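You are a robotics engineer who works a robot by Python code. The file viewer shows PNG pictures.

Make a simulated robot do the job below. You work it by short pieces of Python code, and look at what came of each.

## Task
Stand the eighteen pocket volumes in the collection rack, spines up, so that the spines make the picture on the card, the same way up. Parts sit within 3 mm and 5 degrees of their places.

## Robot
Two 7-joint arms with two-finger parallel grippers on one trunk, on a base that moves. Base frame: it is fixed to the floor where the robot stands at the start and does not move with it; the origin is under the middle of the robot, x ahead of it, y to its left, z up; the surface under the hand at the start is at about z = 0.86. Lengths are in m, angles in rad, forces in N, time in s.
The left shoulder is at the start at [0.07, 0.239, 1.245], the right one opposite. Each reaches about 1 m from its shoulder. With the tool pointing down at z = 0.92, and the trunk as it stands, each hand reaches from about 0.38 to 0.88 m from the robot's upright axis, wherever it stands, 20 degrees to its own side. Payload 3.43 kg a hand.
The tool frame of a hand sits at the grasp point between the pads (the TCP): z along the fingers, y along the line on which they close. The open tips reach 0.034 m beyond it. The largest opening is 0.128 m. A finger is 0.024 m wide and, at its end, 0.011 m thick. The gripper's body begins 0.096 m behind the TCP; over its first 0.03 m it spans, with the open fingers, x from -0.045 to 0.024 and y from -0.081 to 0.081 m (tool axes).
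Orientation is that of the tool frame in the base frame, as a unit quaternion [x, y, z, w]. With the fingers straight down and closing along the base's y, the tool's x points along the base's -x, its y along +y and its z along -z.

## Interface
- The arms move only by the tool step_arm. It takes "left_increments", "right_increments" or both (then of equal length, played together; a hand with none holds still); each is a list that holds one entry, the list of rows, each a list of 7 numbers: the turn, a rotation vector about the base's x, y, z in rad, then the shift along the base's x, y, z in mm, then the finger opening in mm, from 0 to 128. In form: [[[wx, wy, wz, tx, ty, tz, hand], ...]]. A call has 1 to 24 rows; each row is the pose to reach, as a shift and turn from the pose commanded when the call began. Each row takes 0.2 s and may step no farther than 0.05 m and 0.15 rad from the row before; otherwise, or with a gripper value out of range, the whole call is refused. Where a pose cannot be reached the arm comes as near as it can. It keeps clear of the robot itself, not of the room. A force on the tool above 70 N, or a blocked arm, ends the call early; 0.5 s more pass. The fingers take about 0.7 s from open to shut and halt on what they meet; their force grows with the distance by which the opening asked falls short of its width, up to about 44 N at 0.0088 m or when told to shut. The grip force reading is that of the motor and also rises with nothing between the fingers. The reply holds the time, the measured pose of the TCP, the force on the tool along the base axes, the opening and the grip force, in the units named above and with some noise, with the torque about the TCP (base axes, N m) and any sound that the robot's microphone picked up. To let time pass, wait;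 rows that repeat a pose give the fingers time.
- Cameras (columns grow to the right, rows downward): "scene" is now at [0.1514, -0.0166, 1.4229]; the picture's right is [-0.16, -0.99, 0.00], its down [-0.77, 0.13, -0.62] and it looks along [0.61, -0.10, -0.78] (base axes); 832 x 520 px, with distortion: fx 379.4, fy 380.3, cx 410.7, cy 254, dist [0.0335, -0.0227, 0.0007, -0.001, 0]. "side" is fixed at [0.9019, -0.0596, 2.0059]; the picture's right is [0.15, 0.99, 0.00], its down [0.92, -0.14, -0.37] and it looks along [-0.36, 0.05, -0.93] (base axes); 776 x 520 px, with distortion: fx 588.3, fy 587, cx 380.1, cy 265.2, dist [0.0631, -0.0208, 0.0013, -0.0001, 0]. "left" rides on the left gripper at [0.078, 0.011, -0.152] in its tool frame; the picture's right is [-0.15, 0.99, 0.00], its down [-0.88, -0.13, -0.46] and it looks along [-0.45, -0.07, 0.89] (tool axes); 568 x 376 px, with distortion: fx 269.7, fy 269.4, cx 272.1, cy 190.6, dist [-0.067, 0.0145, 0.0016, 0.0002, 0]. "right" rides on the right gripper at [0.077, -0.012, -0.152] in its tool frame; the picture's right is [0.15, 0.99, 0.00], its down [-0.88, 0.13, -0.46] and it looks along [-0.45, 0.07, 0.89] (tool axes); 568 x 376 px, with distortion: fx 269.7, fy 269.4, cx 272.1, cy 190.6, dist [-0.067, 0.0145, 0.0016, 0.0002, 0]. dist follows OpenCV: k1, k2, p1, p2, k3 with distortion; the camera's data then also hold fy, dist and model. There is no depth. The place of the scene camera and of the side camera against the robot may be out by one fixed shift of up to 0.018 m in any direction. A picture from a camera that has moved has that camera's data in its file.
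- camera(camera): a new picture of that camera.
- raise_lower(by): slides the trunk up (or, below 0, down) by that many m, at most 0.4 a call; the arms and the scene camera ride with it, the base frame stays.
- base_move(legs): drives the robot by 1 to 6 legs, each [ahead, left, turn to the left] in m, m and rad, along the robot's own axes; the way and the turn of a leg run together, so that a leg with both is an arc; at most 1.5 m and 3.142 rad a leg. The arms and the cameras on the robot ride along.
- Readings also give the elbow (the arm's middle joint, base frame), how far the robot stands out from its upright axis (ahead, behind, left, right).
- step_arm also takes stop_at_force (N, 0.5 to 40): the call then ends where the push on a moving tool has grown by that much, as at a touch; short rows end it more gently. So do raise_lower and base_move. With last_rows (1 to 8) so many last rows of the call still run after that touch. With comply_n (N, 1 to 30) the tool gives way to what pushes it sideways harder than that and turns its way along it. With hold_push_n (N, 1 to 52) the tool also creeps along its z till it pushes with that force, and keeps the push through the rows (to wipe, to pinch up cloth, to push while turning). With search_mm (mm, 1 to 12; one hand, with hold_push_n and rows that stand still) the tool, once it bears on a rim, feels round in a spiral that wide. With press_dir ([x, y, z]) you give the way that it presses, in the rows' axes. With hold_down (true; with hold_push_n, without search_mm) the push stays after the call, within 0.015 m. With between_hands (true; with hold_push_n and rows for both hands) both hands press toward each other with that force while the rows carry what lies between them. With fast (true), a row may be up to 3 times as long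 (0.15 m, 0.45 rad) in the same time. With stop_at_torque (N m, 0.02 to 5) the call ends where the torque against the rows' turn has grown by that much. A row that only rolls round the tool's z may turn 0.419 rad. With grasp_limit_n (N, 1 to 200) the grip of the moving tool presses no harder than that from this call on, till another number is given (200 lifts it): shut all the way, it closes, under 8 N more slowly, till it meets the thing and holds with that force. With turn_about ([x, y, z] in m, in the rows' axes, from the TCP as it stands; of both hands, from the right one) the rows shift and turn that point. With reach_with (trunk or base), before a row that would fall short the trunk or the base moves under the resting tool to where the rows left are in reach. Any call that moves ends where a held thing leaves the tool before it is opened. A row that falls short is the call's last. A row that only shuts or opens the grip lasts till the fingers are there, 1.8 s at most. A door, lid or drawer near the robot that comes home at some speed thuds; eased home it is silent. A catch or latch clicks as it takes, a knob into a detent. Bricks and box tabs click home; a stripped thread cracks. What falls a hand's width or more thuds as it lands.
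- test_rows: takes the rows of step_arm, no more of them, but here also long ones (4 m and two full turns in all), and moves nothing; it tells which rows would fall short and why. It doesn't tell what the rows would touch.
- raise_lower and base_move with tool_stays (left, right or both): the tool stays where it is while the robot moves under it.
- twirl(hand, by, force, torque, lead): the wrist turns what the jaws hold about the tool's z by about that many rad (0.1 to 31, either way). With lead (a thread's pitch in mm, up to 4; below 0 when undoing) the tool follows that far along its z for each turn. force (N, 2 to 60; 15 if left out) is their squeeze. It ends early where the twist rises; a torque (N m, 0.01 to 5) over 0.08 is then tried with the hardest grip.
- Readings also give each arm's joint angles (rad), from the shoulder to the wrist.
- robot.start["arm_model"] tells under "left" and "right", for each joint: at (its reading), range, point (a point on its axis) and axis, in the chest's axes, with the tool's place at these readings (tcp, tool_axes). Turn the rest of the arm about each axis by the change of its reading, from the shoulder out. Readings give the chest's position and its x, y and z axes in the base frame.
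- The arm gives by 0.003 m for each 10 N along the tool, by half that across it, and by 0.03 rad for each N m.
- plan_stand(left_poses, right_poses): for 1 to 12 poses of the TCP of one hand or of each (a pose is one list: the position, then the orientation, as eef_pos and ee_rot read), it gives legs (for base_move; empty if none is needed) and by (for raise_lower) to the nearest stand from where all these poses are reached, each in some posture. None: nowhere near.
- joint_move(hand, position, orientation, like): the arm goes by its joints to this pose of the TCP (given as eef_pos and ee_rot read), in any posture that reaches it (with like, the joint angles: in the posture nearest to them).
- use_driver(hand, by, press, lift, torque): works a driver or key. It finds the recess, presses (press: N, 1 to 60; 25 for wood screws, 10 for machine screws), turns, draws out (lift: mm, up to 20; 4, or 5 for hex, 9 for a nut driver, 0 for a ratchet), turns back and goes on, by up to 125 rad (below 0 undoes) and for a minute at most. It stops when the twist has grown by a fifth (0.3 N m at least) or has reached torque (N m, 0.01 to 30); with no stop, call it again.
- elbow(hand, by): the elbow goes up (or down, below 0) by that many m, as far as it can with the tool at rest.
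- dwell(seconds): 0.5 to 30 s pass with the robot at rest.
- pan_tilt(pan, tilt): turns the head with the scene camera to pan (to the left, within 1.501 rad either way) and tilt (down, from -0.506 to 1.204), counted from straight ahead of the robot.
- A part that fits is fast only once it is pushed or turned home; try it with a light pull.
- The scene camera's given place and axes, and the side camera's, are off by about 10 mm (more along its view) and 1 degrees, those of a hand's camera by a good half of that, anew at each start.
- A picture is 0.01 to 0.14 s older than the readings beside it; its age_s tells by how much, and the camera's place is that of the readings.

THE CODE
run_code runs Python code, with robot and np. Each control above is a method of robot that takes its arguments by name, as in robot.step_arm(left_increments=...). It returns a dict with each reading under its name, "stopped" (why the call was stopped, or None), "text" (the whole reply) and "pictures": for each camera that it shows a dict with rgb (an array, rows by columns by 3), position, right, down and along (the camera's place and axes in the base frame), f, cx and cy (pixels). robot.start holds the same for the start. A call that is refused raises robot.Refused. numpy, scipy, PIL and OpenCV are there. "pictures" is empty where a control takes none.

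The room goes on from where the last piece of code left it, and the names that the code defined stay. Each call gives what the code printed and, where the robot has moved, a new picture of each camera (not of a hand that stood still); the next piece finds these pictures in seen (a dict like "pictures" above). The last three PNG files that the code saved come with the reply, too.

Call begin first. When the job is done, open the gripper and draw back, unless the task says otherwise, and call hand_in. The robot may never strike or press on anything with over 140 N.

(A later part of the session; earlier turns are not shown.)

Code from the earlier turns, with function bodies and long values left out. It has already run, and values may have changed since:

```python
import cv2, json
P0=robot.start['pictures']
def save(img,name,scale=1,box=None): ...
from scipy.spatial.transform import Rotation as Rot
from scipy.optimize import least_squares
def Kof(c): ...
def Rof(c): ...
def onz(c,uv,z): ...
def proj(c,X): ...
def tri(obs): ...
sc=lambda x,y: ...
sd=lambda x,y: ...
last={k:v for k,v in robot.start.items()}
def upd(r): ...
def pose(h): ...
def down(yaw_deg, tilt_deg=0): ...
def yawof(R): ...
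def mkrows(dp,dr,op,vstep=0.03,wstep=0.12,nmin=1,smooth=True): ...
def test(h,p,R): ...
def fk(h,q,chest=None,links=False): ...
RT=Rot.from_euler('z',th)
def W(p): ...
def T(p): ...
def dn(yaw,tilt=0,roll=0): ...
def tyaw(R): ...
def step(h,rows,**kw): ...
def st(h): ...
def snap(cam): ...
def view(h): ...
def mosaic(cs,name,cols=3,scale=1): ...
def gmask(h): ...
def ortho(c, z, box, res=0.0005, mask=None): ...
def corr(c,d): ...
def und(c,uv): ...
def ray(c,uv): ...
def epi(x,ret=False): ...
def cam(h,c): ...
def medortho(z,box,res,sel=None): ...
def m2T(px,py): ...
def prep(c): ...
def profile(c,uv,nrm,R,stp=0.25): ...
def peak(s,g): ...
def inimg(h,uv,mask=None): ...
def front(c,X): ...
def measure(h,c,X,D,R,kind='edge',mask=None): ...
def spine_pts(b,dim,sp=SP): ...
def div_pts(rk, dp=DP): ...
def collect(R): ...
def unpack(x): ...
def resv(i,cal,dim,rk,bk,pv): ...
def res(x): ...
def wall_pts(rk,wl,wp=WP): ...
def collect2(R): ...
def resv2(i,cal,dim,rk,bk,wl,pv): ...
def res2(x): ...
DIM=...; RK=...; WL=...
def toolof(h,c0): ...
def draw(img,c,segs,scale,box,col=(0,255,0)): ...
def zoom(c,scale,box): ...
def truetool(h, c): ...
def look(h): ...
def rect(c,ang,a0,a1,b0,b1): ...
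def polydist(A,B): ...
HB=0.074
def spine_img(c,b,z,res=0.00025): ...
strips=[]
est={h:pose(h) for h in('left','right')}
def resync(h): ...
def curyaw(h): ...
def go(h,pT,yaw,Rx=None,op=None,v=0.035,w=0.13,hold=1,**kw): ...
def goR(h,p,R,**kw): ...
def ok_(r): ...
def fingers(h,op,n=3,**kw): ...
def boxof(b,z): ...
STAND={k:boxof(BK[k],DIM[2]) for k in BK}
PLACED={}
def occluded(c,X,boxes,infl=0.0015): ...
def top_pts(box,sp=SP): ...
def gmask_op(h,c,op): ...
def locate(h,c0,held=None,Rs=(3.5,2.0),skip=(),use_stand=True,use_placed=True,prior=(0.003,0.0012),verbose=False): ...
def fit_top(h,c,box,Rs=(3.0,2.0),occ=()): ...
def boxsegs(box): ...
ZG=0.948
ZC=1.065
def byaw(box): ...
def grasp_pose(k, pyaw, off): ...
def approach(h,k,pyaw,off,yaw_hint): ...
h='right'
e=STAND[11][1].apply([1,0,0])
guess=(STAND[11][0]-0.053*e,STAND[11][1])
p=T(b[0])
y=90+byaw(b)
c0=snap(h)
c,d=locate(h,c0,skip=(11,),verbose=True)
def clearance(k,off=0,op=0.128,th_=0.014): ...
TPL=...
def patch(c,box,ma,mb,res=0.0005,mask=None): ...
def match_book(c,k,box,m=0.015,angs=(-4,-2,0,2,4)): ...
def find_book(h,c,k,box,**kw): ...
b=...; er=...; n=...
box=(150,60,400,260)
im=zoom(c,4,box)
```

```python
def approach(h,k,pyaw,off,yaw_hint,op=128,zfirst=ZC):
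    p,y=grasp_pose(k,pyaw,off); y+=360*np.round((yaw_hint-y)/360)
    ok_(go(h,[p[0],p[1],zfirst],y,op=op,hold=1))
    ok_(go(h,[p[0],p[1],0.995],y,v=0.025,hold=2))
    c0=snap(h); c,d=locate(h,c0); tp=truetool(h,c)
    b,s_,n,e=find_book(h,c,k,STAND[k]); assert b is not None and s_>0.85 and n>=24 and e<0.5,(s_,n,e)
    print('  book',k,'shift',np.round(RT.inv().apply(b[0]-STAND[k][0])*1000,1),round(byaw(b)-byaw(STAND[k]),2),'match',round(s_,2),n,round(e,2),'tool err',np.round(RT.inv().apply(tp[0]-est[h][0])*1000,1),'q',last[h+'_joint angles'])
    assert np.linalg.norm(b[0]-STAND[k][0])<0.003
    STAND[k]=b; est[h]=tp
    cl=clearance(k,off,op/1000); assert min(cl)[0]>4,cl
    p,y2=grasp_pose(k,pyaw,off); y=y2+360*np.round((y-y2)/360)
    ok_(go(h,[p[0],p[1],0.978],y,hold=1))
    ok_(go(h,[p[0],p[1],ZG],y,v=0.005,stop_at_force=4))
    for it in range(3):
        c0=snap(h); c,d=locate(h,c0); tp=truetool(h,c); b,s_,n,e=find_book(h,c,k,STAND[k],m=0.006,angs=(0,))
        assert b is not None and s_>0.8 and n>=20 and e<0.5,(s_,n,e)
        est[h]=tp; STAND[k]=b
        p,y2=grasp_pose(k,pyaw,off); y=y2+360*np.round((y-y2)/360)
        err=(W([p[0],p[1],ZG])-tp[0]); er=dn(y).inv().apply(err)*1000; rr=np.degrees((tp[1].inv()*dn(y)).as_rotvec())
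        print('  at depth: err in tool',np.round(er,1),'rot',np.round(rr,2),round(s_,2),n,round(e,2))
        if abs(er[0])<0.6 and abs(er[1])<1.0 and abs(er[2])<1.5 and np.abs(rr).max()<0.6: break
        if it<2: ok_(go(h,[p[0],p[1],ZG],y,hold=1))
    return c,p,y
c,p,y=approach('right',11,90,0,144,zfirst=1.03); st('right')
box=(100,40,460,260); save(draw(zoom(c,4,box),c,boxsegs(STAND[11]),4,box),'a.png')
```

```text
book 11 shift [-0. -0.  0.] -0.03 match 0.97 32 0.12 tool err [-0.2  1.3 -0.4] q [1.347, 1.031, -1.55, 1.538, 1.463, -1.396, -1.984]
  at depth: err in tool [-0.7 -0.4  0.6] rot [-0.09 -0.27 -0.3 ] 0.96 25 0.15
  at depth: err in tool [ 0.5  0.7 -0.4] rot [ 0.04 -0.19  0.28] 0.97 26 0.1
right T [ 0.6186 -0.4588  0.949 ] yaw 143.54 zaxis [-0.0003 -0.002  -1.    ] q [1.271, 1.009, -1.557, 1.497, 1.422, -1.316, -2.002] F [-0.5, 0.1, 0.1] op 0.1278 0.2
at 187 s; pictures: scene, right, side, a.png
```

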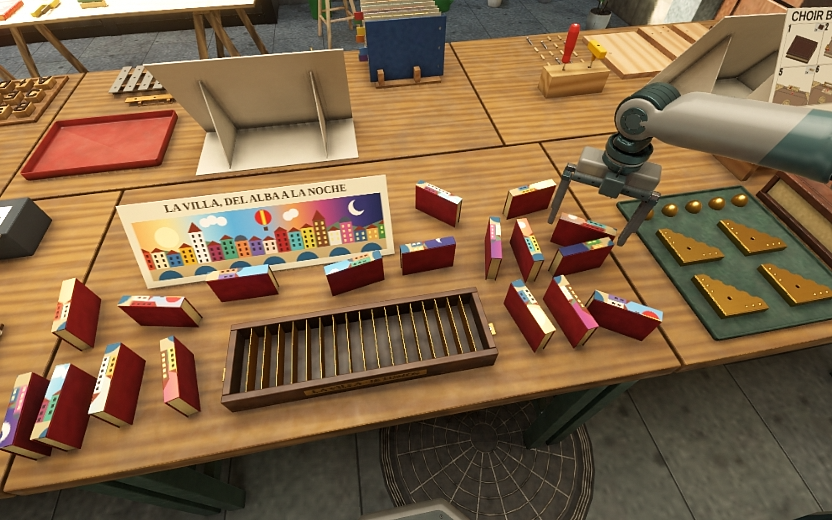

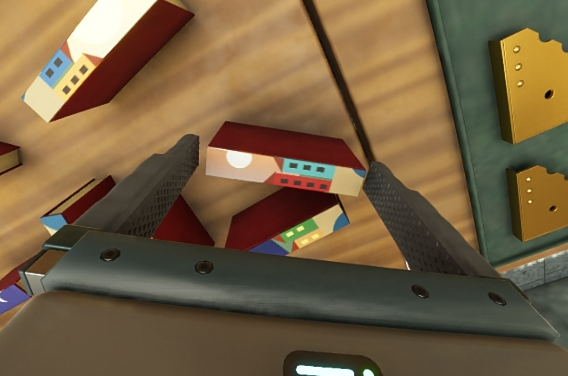

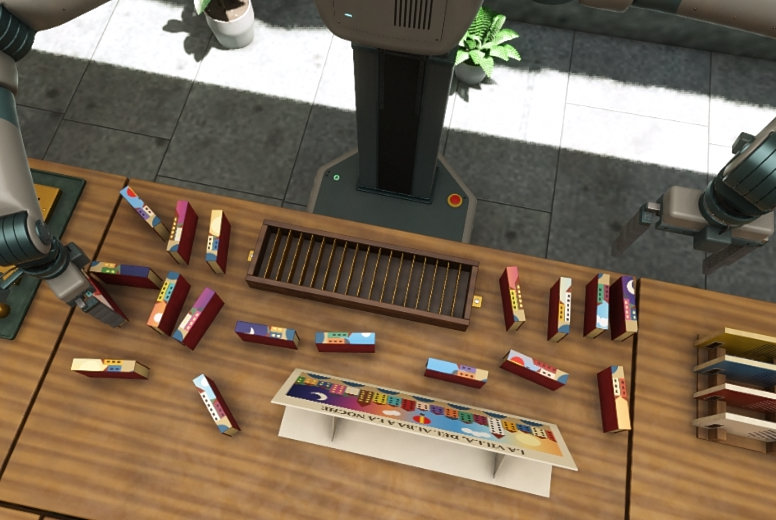

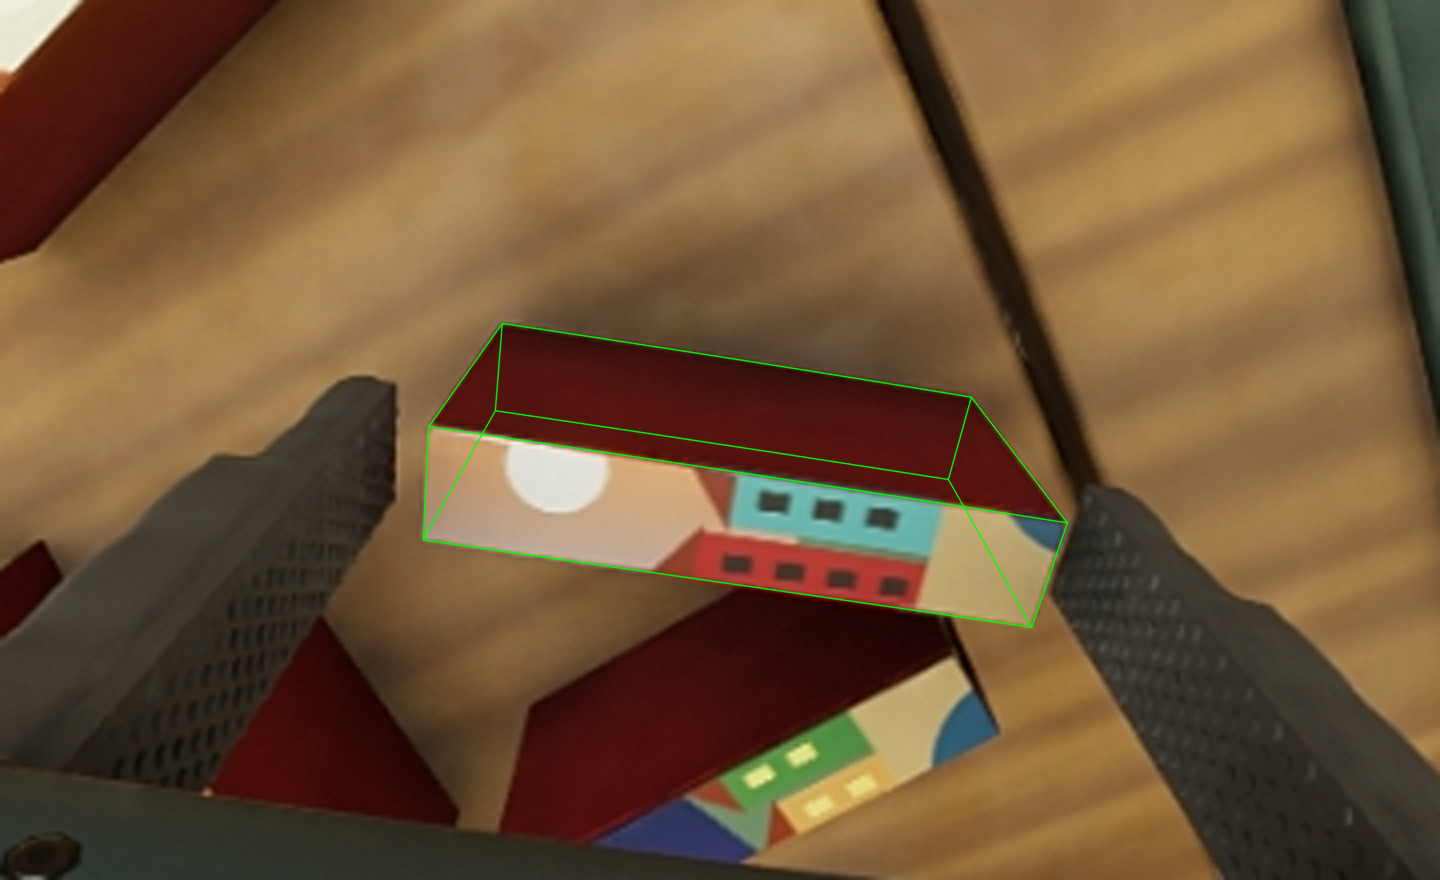

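```python
def held_pts(box,sg):
    # sg: which side (across axis) faces the camera
    p,R=box; L,Tk=DIM[0]/2,DIM[1]/2; P=[];D=[];G=[]
    for a in np.linspace(-.9,.9,16):
        P+=[(a*L,sg*Tk,0),(a*L,-sg*Tk,0),(a*L,sg*Tk,-HB)]; D+=[(1,0,0)]*3; G+=[0,1,2]
    for e in(-1,1):
        for b in np.linspace(-.7,.7,6): P.append((e*L,b*Tk,0)); D.append((0,1,0)); G.append(3)
        for z in np.linspace(0.032,0.068,7): P.append((e*L,sg*Tk,-z)); D.append((0,0,1)); G.append(4)
    return p+R.apply(np.array(P)),R.apply(np.array(D,float)),np.array(G)
def fit_held(h,c0,held,Rs=(3,2),verbose=True):
    prep(c0); c=cam(h,c0); p,Rt=toolof(h,c0); x=np.zeros(6)
    mk=lambda x:(held[0]+x[:3],Rot.from_rotvec(x[3:])*held[1])
    wb=lambda hb:(p+Rt.apply(hb[0]),Rt*hb[1])
    sg=np.sign(held[1].apply([0,1,0])[0]); mask=np.full((376,568),255,np.uint8)
    for RR in Rs:
        X,D,G=held_pts(wb(mk(x)),sg); uv,n,ok=measure(h,c,X,D,RR,'edge',mask)
        s=least_squares(lambda x:np.r_[((proj(c,held_pts(wb(mk(x)),sg)[0])-uv)*n).sum(1)[ok],0.4*x/[.003,.003,.001,.006,.05,.03]],x,loss='cauchy',f_scale=0.5,x_scale=0.001); x=s.x
    hb=mk(x); rr=s.fun[:-6]
    nom=Rot.from_matrix(np.round(hb[1].as_matrix()))
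    if verbose: print('  held: top',np.round(hb[0]*1000,2),'bottom',np.round((hb[0]+hb[1].apply([0,0,-HB]))*1000,2),'rot',np.round(np.degrees((hb[1]*nom.inv()).as_rotvec()),2),'n',[int((ok&(G==g)).sum()) for g in range(5)],'res',[round(float(np.median(np.abs(rr[G[ok]==g]))),2) for g in range(5)])
    return hb,float(np.median(np.abs(rr))),[int((ok&(G==g)).sum()) for g in range(5)]
HELD={}
def close_lift(h,k):
    p,R=est[h]; b=STAND[k]; held=(R.inv().apply(b[0]-p),R.inv()*b[1])
    r=fingers(h,95,n=3,grasp_limit_n=16); ok_(r)
    print('  grip',last[h+'_opening'],last[h+'_grip_force'],last[h+'_ft_force'])
    assert 0.104<last[h+'_opening']<0.113
    del STAND[k]
    pT=T(p); y=curyaw(h); e=(dn(y).inv()*R).as_rotvec()
    ok_(go(h,pT+[0,0,0.012],y,e,v=0.006,hold=0))
    ok_(go(h,[pT[0],pT[1],ZC],y,v=0.025,hold=2))
    c0=snap(h); hb,er,n=fit_held(h,c0,held); HELD[h]=hb
    print('  lifted',last[h+'_opening'],last[h+'_grip_force'],last.get(h+'_mean force'))
    assert er<0.5 and 0.104<last[h+'_opening']<0.113
    return c0
def show_held(h,c0,name,c=None,extra=()):
    c=cam(h,c0) if c is None else c; p,Rt=truetool(h,c); hb=HELD[h]; box=(140,40,420,230)
    im=zoom(c,5,box); im=(255*(im/255.)**0.7).astype(np.uint8)
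    draw(im,c,boxsegs((p+Rt.apply(hb[0]),Rt*hb[1])),5,box); draw(im,c,extra,5,box,(0,200,255)); save(im,name)
c0=close_lift('right',11); show_held('right',c0,'a.png')
```

```text
grip 0.1101 13.1 [-0.6, 0.4, 0.4]
  held: top [ 0.28  0.47 13.11] bottom [ 0.1   0.54 87.11] rot [-0.05 -0.14  0.14] n [16, 15, 16, 12, 14] res [0.1, 0.1, 0.06, 0.08, 0.1]
  lifted 0.1101 12.6 [-0.08, 0.07, -0.99]
at 192 s; pictures: scene, right, side, a.png
```

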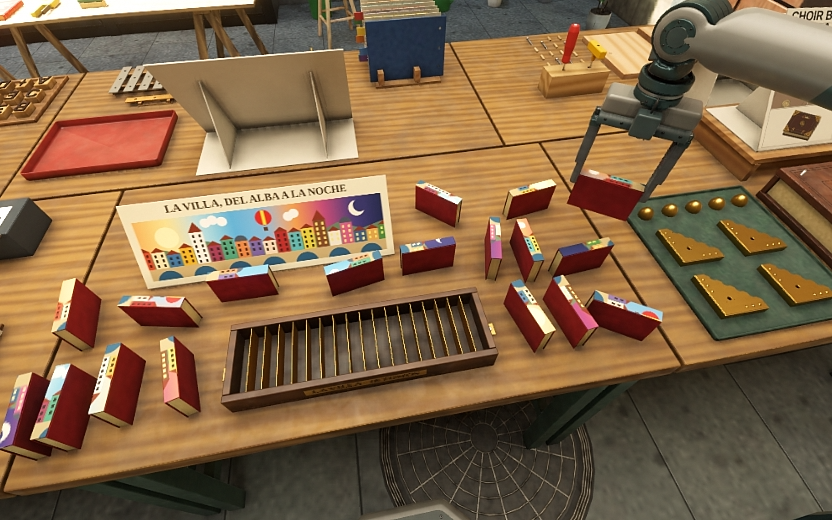

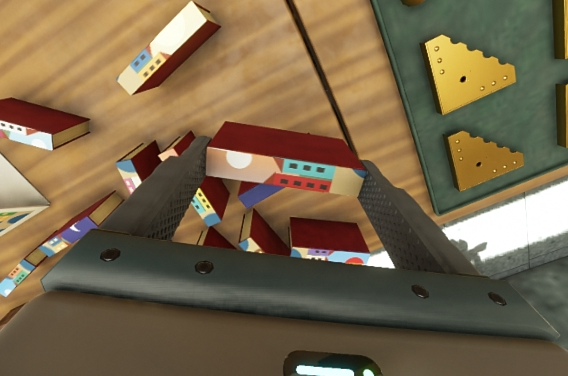

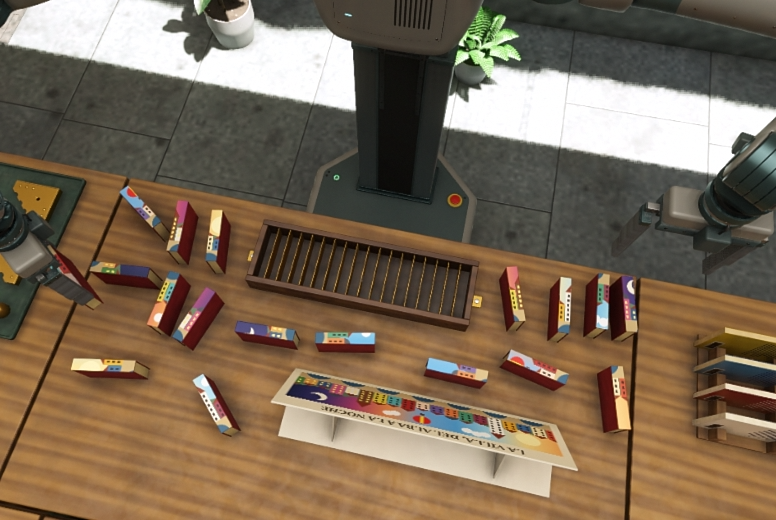

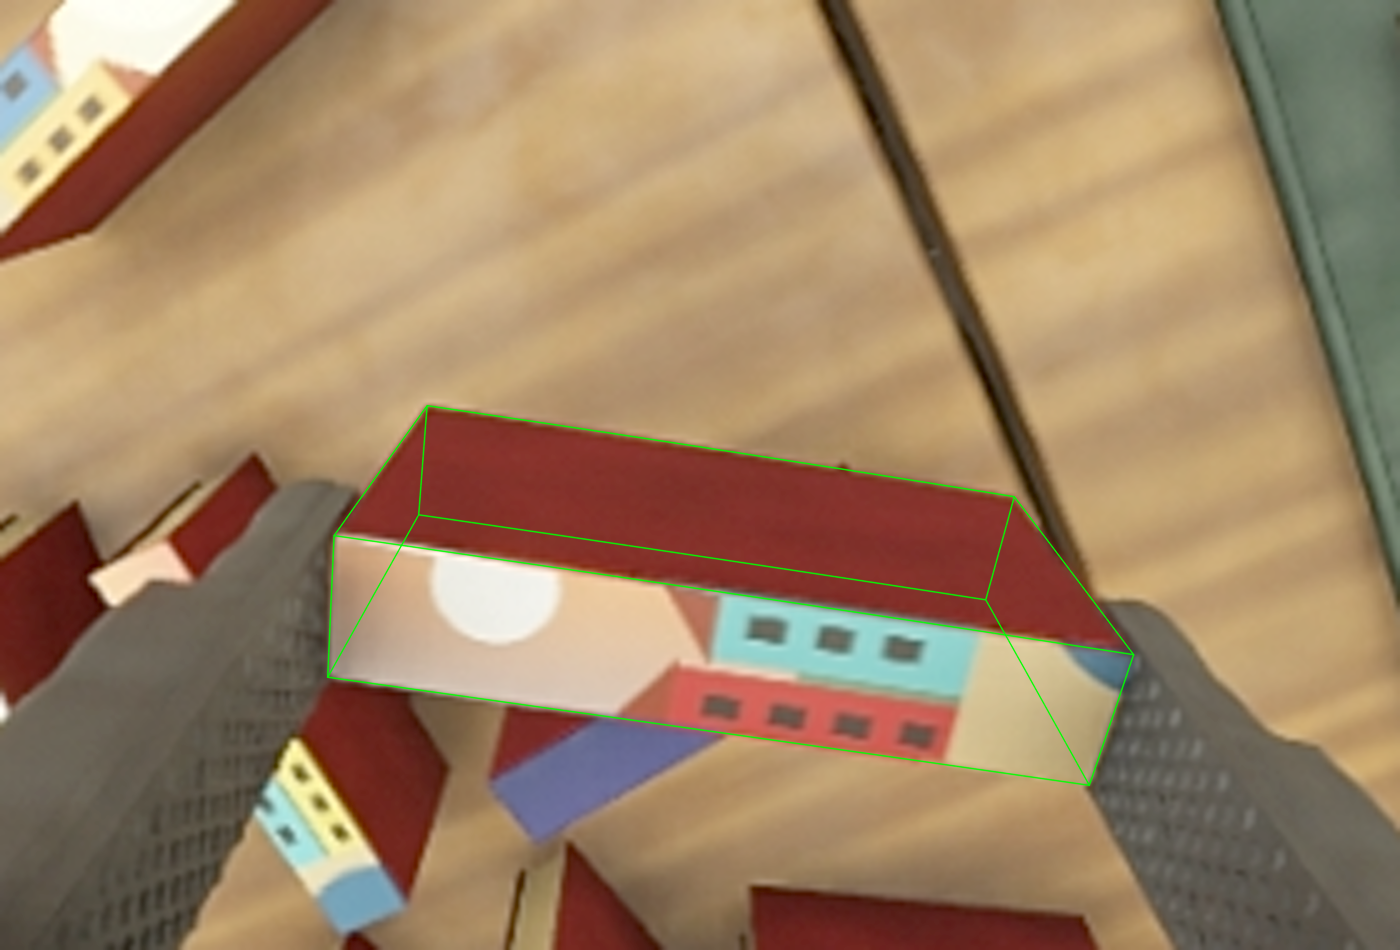

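```python
def slot_box(k,zb):
    t=(9.5-k)*RK[3]
    return boxof([RK[0]-t*np.sin(RK[2]),RK[1]+t*np.cos(RK[2]),RK[2]],zb+HB)
def tool_for(h,k,zb,bias=(0,0)):
    p,R=slot_box(k,zb); p=p+RT.apply([bias[0],bias[1],0]); hb=HELD[h]
    Rt=R*hb[1].inv(); return p-Rt.apply(hb[0]),Rt
def book_err(h,k,tp):
    hb=HELD[h]; p=tp[0]+tp[1].apply(hb[0]); R=tp[1]*hb[1]; bot=p+R.apply([0,0,-HB])
    sp,sR=slot_box(k,0); e=sR.inv().apply(bot-(sp-[0,0,HB]))
    return e*1000,np.degrees((sR.inv()*R).as_rotvec())
def observe(h,k,verbose=False,**kw):
    c0=snap(h); c,d=locate(h,c0,held=HELD[h],verbose=verbose,**kw); tp=truetool(h,c); est[h]=tp
    e,r=book_err(h,k,tp); return c0,c,e,r
def servo(h,k,zb,n=6,tol=(0.6,0.25,0.25),bias=(0,0),gain=0.8,verbose=False):
    for it in range(n):
        c0,c,e,r=observe(h,k,verbose and it==0)
        e0=e-np.array([bias[0],bias[1],zb])*1000
        print('  servo',np.round(e,2),np.round(r,2))
        good=abs(e0[0])<tol[0] and abs(e0[1])<tol[1] and abs(r[2])<tol[2] and abs(r[0])<0.5 and abs(r[1])<0.5
        if good or it==n-1: break
        p,R=tool_for(h,k,zb,bias); p0,R0_=est[h]
        ok_(goR(h,p0+(p-p0)*gain,Rot.from_rotvec((R*R0_.inv()).as_rotvec()*gain)*R0_,hold=2))
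    return good,c0,c
def rack_segs():
    S=[]
    for i in range(1,18):
        X,_=div_pts(RK,np.array([(i,-.056),(i,.056)])); S.append((X[0],X[1]))
    for sg in(-1,1):
        X,_=wall_pts(RK,WL,np.array([(sg,-.21),(sg,.21)])); S.append((X[0],X[1]))
    return S
def carry(h,k,pyaw,via=()):
    p,R=tool_for(h,k,0.95); pT=T(p); y=tyaw(R); y+=360*np.round((pyaw-y)/360); e=(dn(y).inv()*R).as_rotvec()
    for q,yy in via: ok_(go(h,[q[0],q[1],ZC],yy,v=0.03,hold=0))
    ok_(go(h,[pT[0],pT[1],ZC],y,e,v=0.03,hold=1))
    ok_(goR(h,p,R,v=0.015,hold=2))
    c0=snap(h); hb,er,n=fit_held(h,c0,HELD[h],Rs=(2,))
    dd=np.linalg.norm((hb[0]+hb[1].apply([0,0,-HB]))-(HELD[h][0]+HELD[h][1].apply([0,0,-HB])))
    print('  in-hand change %.2f mm'%(dd*1000)); assert dd<0.001
    c0,c,e,r=observe(h,k,True); print('  high',np.round(e,2),np.round(r,2),'q',last[h+'_joint angles'])
carry('right',11,90)
ok_(goR('right',*tool_for('right',11,0.913),v=0.01,hold=2))
good,c0,c=servo('right',11,0.913,verbose=True); print(good)
show_held('right',c0,'a.png',c,rack_segs())
```

```text
held: top [ 0.24  0.49 13.19] bottom [ 0.18  0.55 87.19] rot [-0.04 -0.05  0.24] n [16, 14, 16, 12, 14] res [0.16, 0.13, 0.1, 0.12, 0.09]
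  in-hand change 0.11 mm
  locate [('ridge', 63), ('edge', 41), (('s', 7), 18), (('s', 17), 10)] 0.11 [-0.6 -1.1 -1.  -0.2 -0.4 -0.3]
  high [  0.24   0.1  949.59] [ 0.36 -0.22  0.35] q [1.382, 0.333, -1.56, 2.073, 1.382, -1.607, 0.154]
  locate [('ridge', 55), ('edge', 34), (('s', 7), 19), (('s', 17), 10)] 0.09 [-1.1 -0.6 -1.9  0.5  0.2  0.6]
  servo [ -0.38   0.63 912.69] [-0.13 -0.03  0.01]
  servo [ -0.04  -0.84 912.88] [-0.14 -0.08 -0.01]
  servo [  0.33   0.12 912.99] [-0.18  0.01  0.02]
True
at 200 s; pictures: scene, right, side, a.png
```

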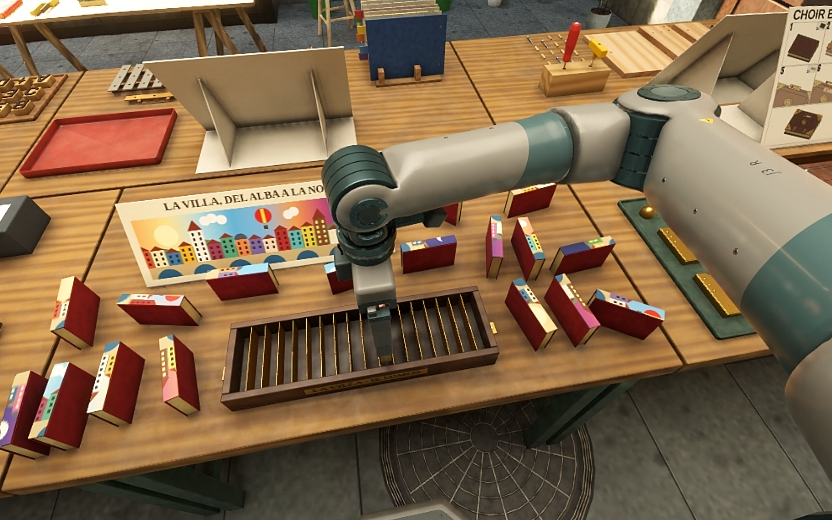

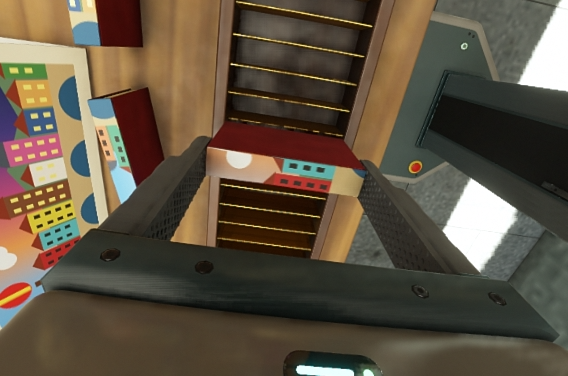

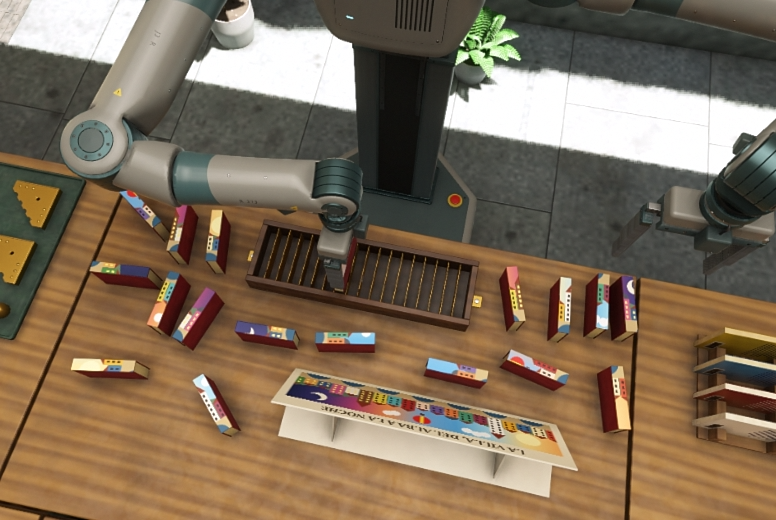

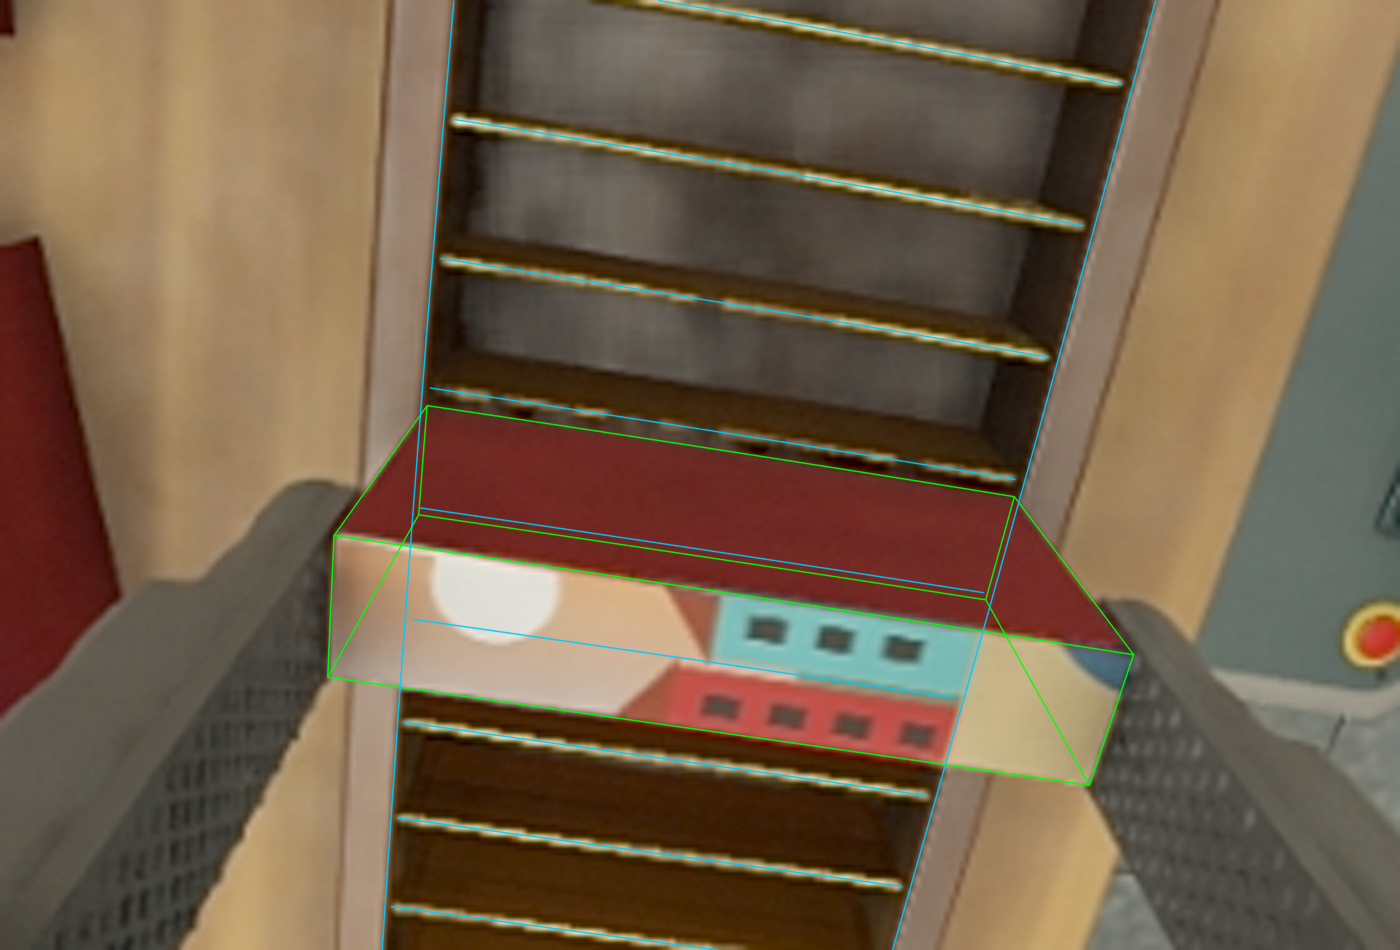

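```python
def down_by(h,dz,v=0.0015,f=3,shift=(0,0),hold=1):
    p,R=est[h]
    return goR(h,p+RT.apply([shift[0],shift[1],-dz]),R,v=v,stop_at_force=f,hold=hold)
h='right';k=11
for dz in (0.0055,0.005,0.006):
    r=down_by(h,dz); c0,c,e,rr=observe(h,k); print(r['stopped'],np.round(e,2),np.round(rr,2),last[h+'_ft_force'],last[h+'_ft_torque'],last['time'])
    if r['stopped']: break
fit_held(h,c0,HELD[h])
show_held('right',c0,'a.png',c,rack_segs())
```

```text
None [  0.67  -0.15 907.39] [-0.23 -0.07 -0.  ] [0.7, -0.2, -2.0] [0.01, 0.0, 0.02] 201.6
None [  0.42  -0.5  902.66] [-0.14 -0.12  0.02] [0.5, 0.6, -1.6] [-0.01, -0.02, -0.01] 203.0
None [  0.76  -0.51 896.74] [-0.09 -0.09  0.01] [1.2, 0.1, -1.7] [0.0, 0.05, -0.02] 205.0
  held: top [ 0.35  0.47 12.92] bottom [-0.49  0.43 86.91] rot [ 0.04 -0.65  0.11] n [16, 15, 16, 12, 13] res [0.12, 0.08, 0.15, 0.07, 0.09]
at 205 s; pictures: scene, right, side, a.png
```

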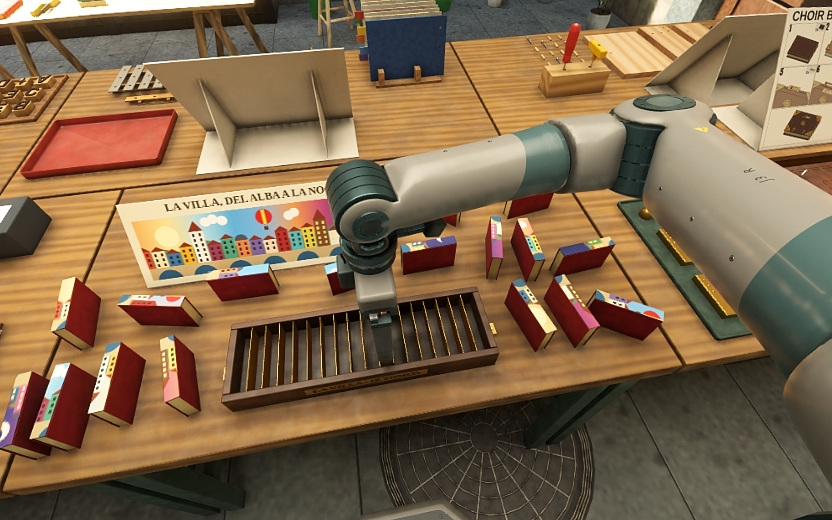

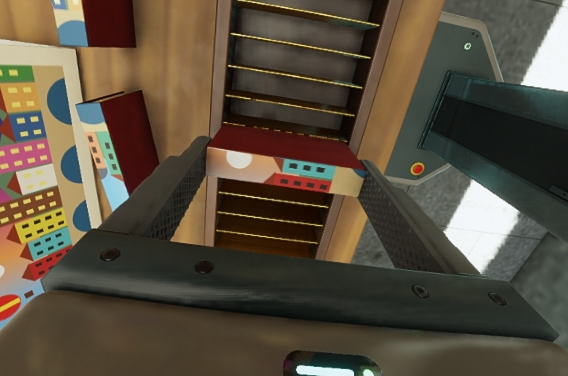

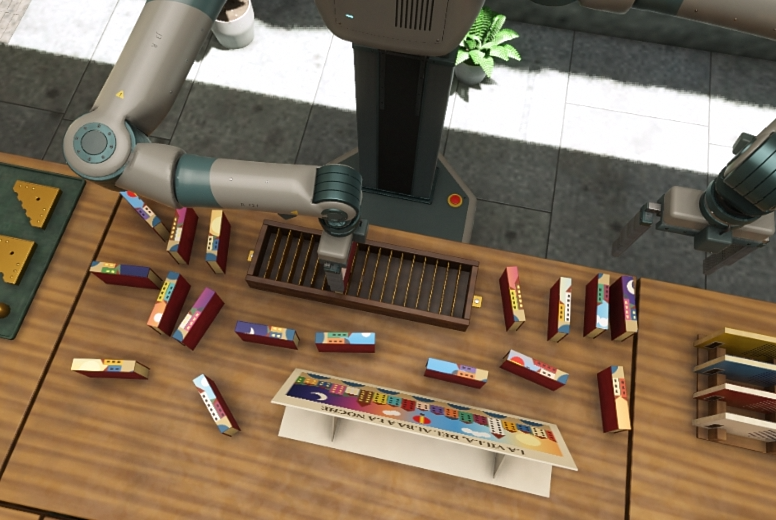

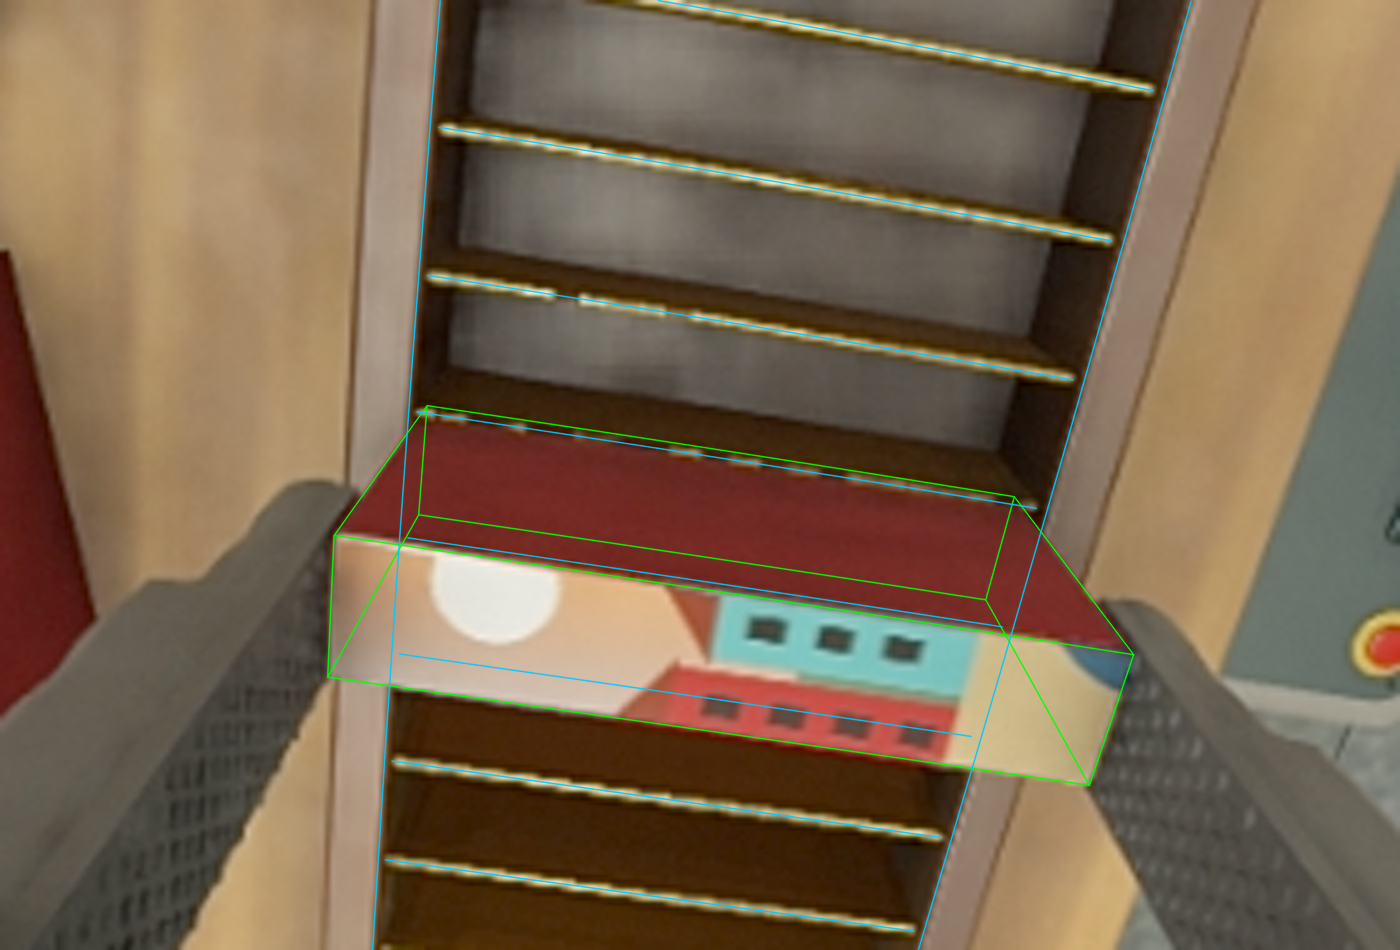

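```python
r=down_by(h,0.020,v=0.0025,f=4,shift=(-0.0005,0.0004)); c0,c,e,rr=observe(h,k); print(r['stopped'],np.round(e,2),np.round(rr,2),last[h+'_ft_force'],last[h+'_ft_torque'],last['time'])
if not r['stopped']:
    r=down_by(h,0.016,v=0.001,f=3); c0,c,e,rr=observe(h,k); print(r['stopped'],np.round(e,2),np.round(rr,2),last[h+'_ft_force'],last[h+'_ft_torque'],last['time'])
    print(r['text'])
```

```text
None [ -0.13  -0.49 876.18] [-0.17 -0.13  0.04] [0.6, -0.3, -1.5] [0.05, -0.01, 0.02] 207.4
STOPPED right stopped in row 13 (right hand): the force on the tool changed by as much as was asked; the commanded pose now lies on the row's line, as far along as the tool got
stopped in row 13 (right hand): the force on the tool changed by as much as was asked; the commanded pose now lies on the row's line, as far along as the tool got [  0.55   0.39 867.63] [-0.2  -0.21 -0.  ] [0.0, -0.1, -1.1] [-0.05, -0.05, -0.02] 210.5
time: 210.5
left_eef_pos: [0.6309, 0.4356, 1.1582]
left_ee_rot: [0.178, 0.984, -0.003, 0.0]
left_ft_force: [0.8, 0.5, -0.4]
left_ft_torque: [0.03, 0.0, 0.01]
left_opening: 0.1278
left_grip_force: 0.0
left_joint angles: [1.689, 1.529, -1.545, 2.124, 1.655, -1.686, 0.6]
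left_elbow: [0.4099, 0.6908, 1.3529]
right_eef_pos: [0.4915, -0.0586, 0.9549]
right_ee_rot: [-0.571, 0.821, -0.002, -0.003]
right_ft_force: [0.0, -0.1, -1.1]
right_ft_torque: [-0.05, -0.05, -0.02]
right_opening: 0.1101
right_grip_force: 13.2
right_joint angles: [1.265, 0.325, -1.66, 1.997, 1.225, -1.531, 0.119]
right_elbow: [0.3777, -0.3774, 1.2189]
right joints allow a turn about the tool's z of: [3.142, -3.142]
trunk travel left (down, up): [-0.827, 0.113]
robot x, y, heading: [0.0638, 0.1111, -0.358]
stands out: [0.549, 0.299, 0.741, 0.406]
chest position: [0.0671, 0.1095, 1.3452]
chest axes: [[0.9365, -0.3507, -0.0033], [0.3507, 0.9365, -0.0018], [0.0037, 0.0005, 1.0]]
head pan, tilt: [-0.164, 0.895]
stopped in row 13 (right hand): the force on the tool changed by as much as was asked; the commanded pose now lies on the row's line, as far along as the tool got
at 211 s; pictures: scene, right, side
```

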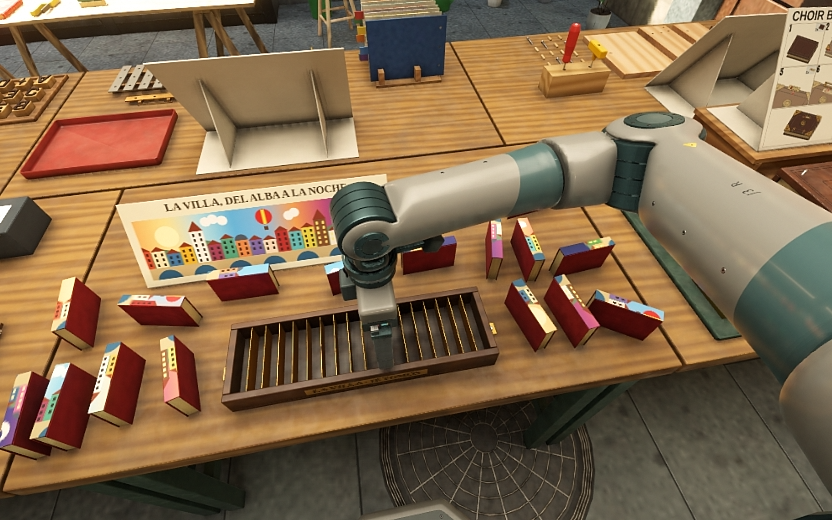

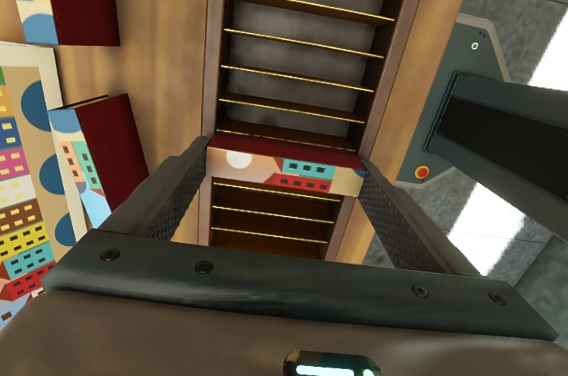

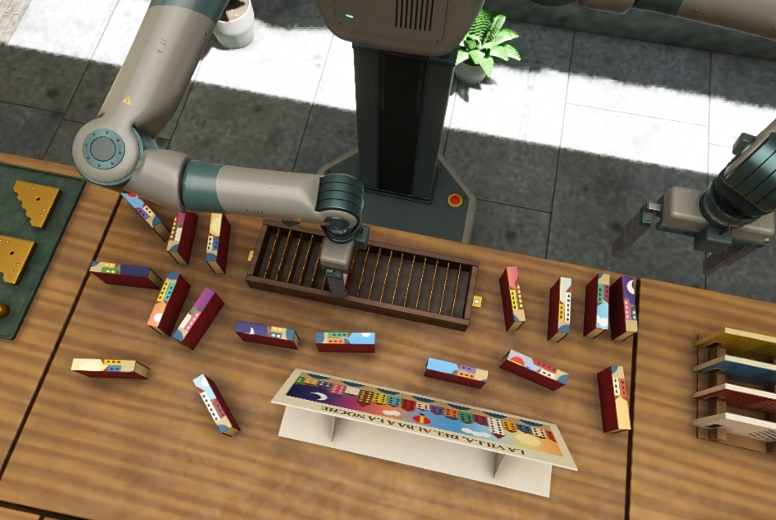

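```python
ZF=0.8675
def release(h,k):
    ok_(fingers(h,126,n=3))
    assert last[h+'_opening']>0.122,last[h+'_opening']
    HELD.pop(h,None); PLACED[k]=slot_box(k,ZF)
    p,R=est[h]
    ok_(goR(h,p+[0,0,0.035],R,v=0.008,hold=2,op=128))
    c0=snap(h); c,d=locate(h,c0,skip=(k,)); est[h]=truetool(h,c)
    b,s_,n,e=find_book(h,c,k,PLACED[k],m=0.005,angs=(0,))
    sp,sR=slot_box(k,ZF)
    print('  placed',k,'off mm',np.round(sR.inv().apply(b[0]-sp)*1000,2),'yaw',round(byaw(b),2),'match',round(s_,2),n,round(e,2))
    assert s_>0.8 and np.linalg.norm(b[0]-sp)<0.0025
    PLACED[k]=b
    p,R=est[h]; pT=T(p); ok_(go(h,[pT[0],pT[1],ZC],curyaw(h),v=0.03,hold=0))
    return c
c=release('right',11)
p,R=PLACED[11]; X,D=top_pts(PLACED[11]); uv,n,ok=measure('right',c,X,D,2)
s=least_squares(lambda x:((proj(c,top_pts((p+x,R))[0])-uv)*n).sum(1)[ok],np.zeros(3),x_scale=0.001); print(T(p+s.x))
box=(140,40,420,230); save(draw(zoom(c,5,box),c,boxsegs(PLACED[11]),5,box),'a.png')
```

```text
placed 11 off mm [0.18 0.37 0.  ] yaw -0.03 match 0.97 32 0.1
[ 0.4601 -0.01    0.9421]
at 214 s; pictures: scene, right, side, a.png
```

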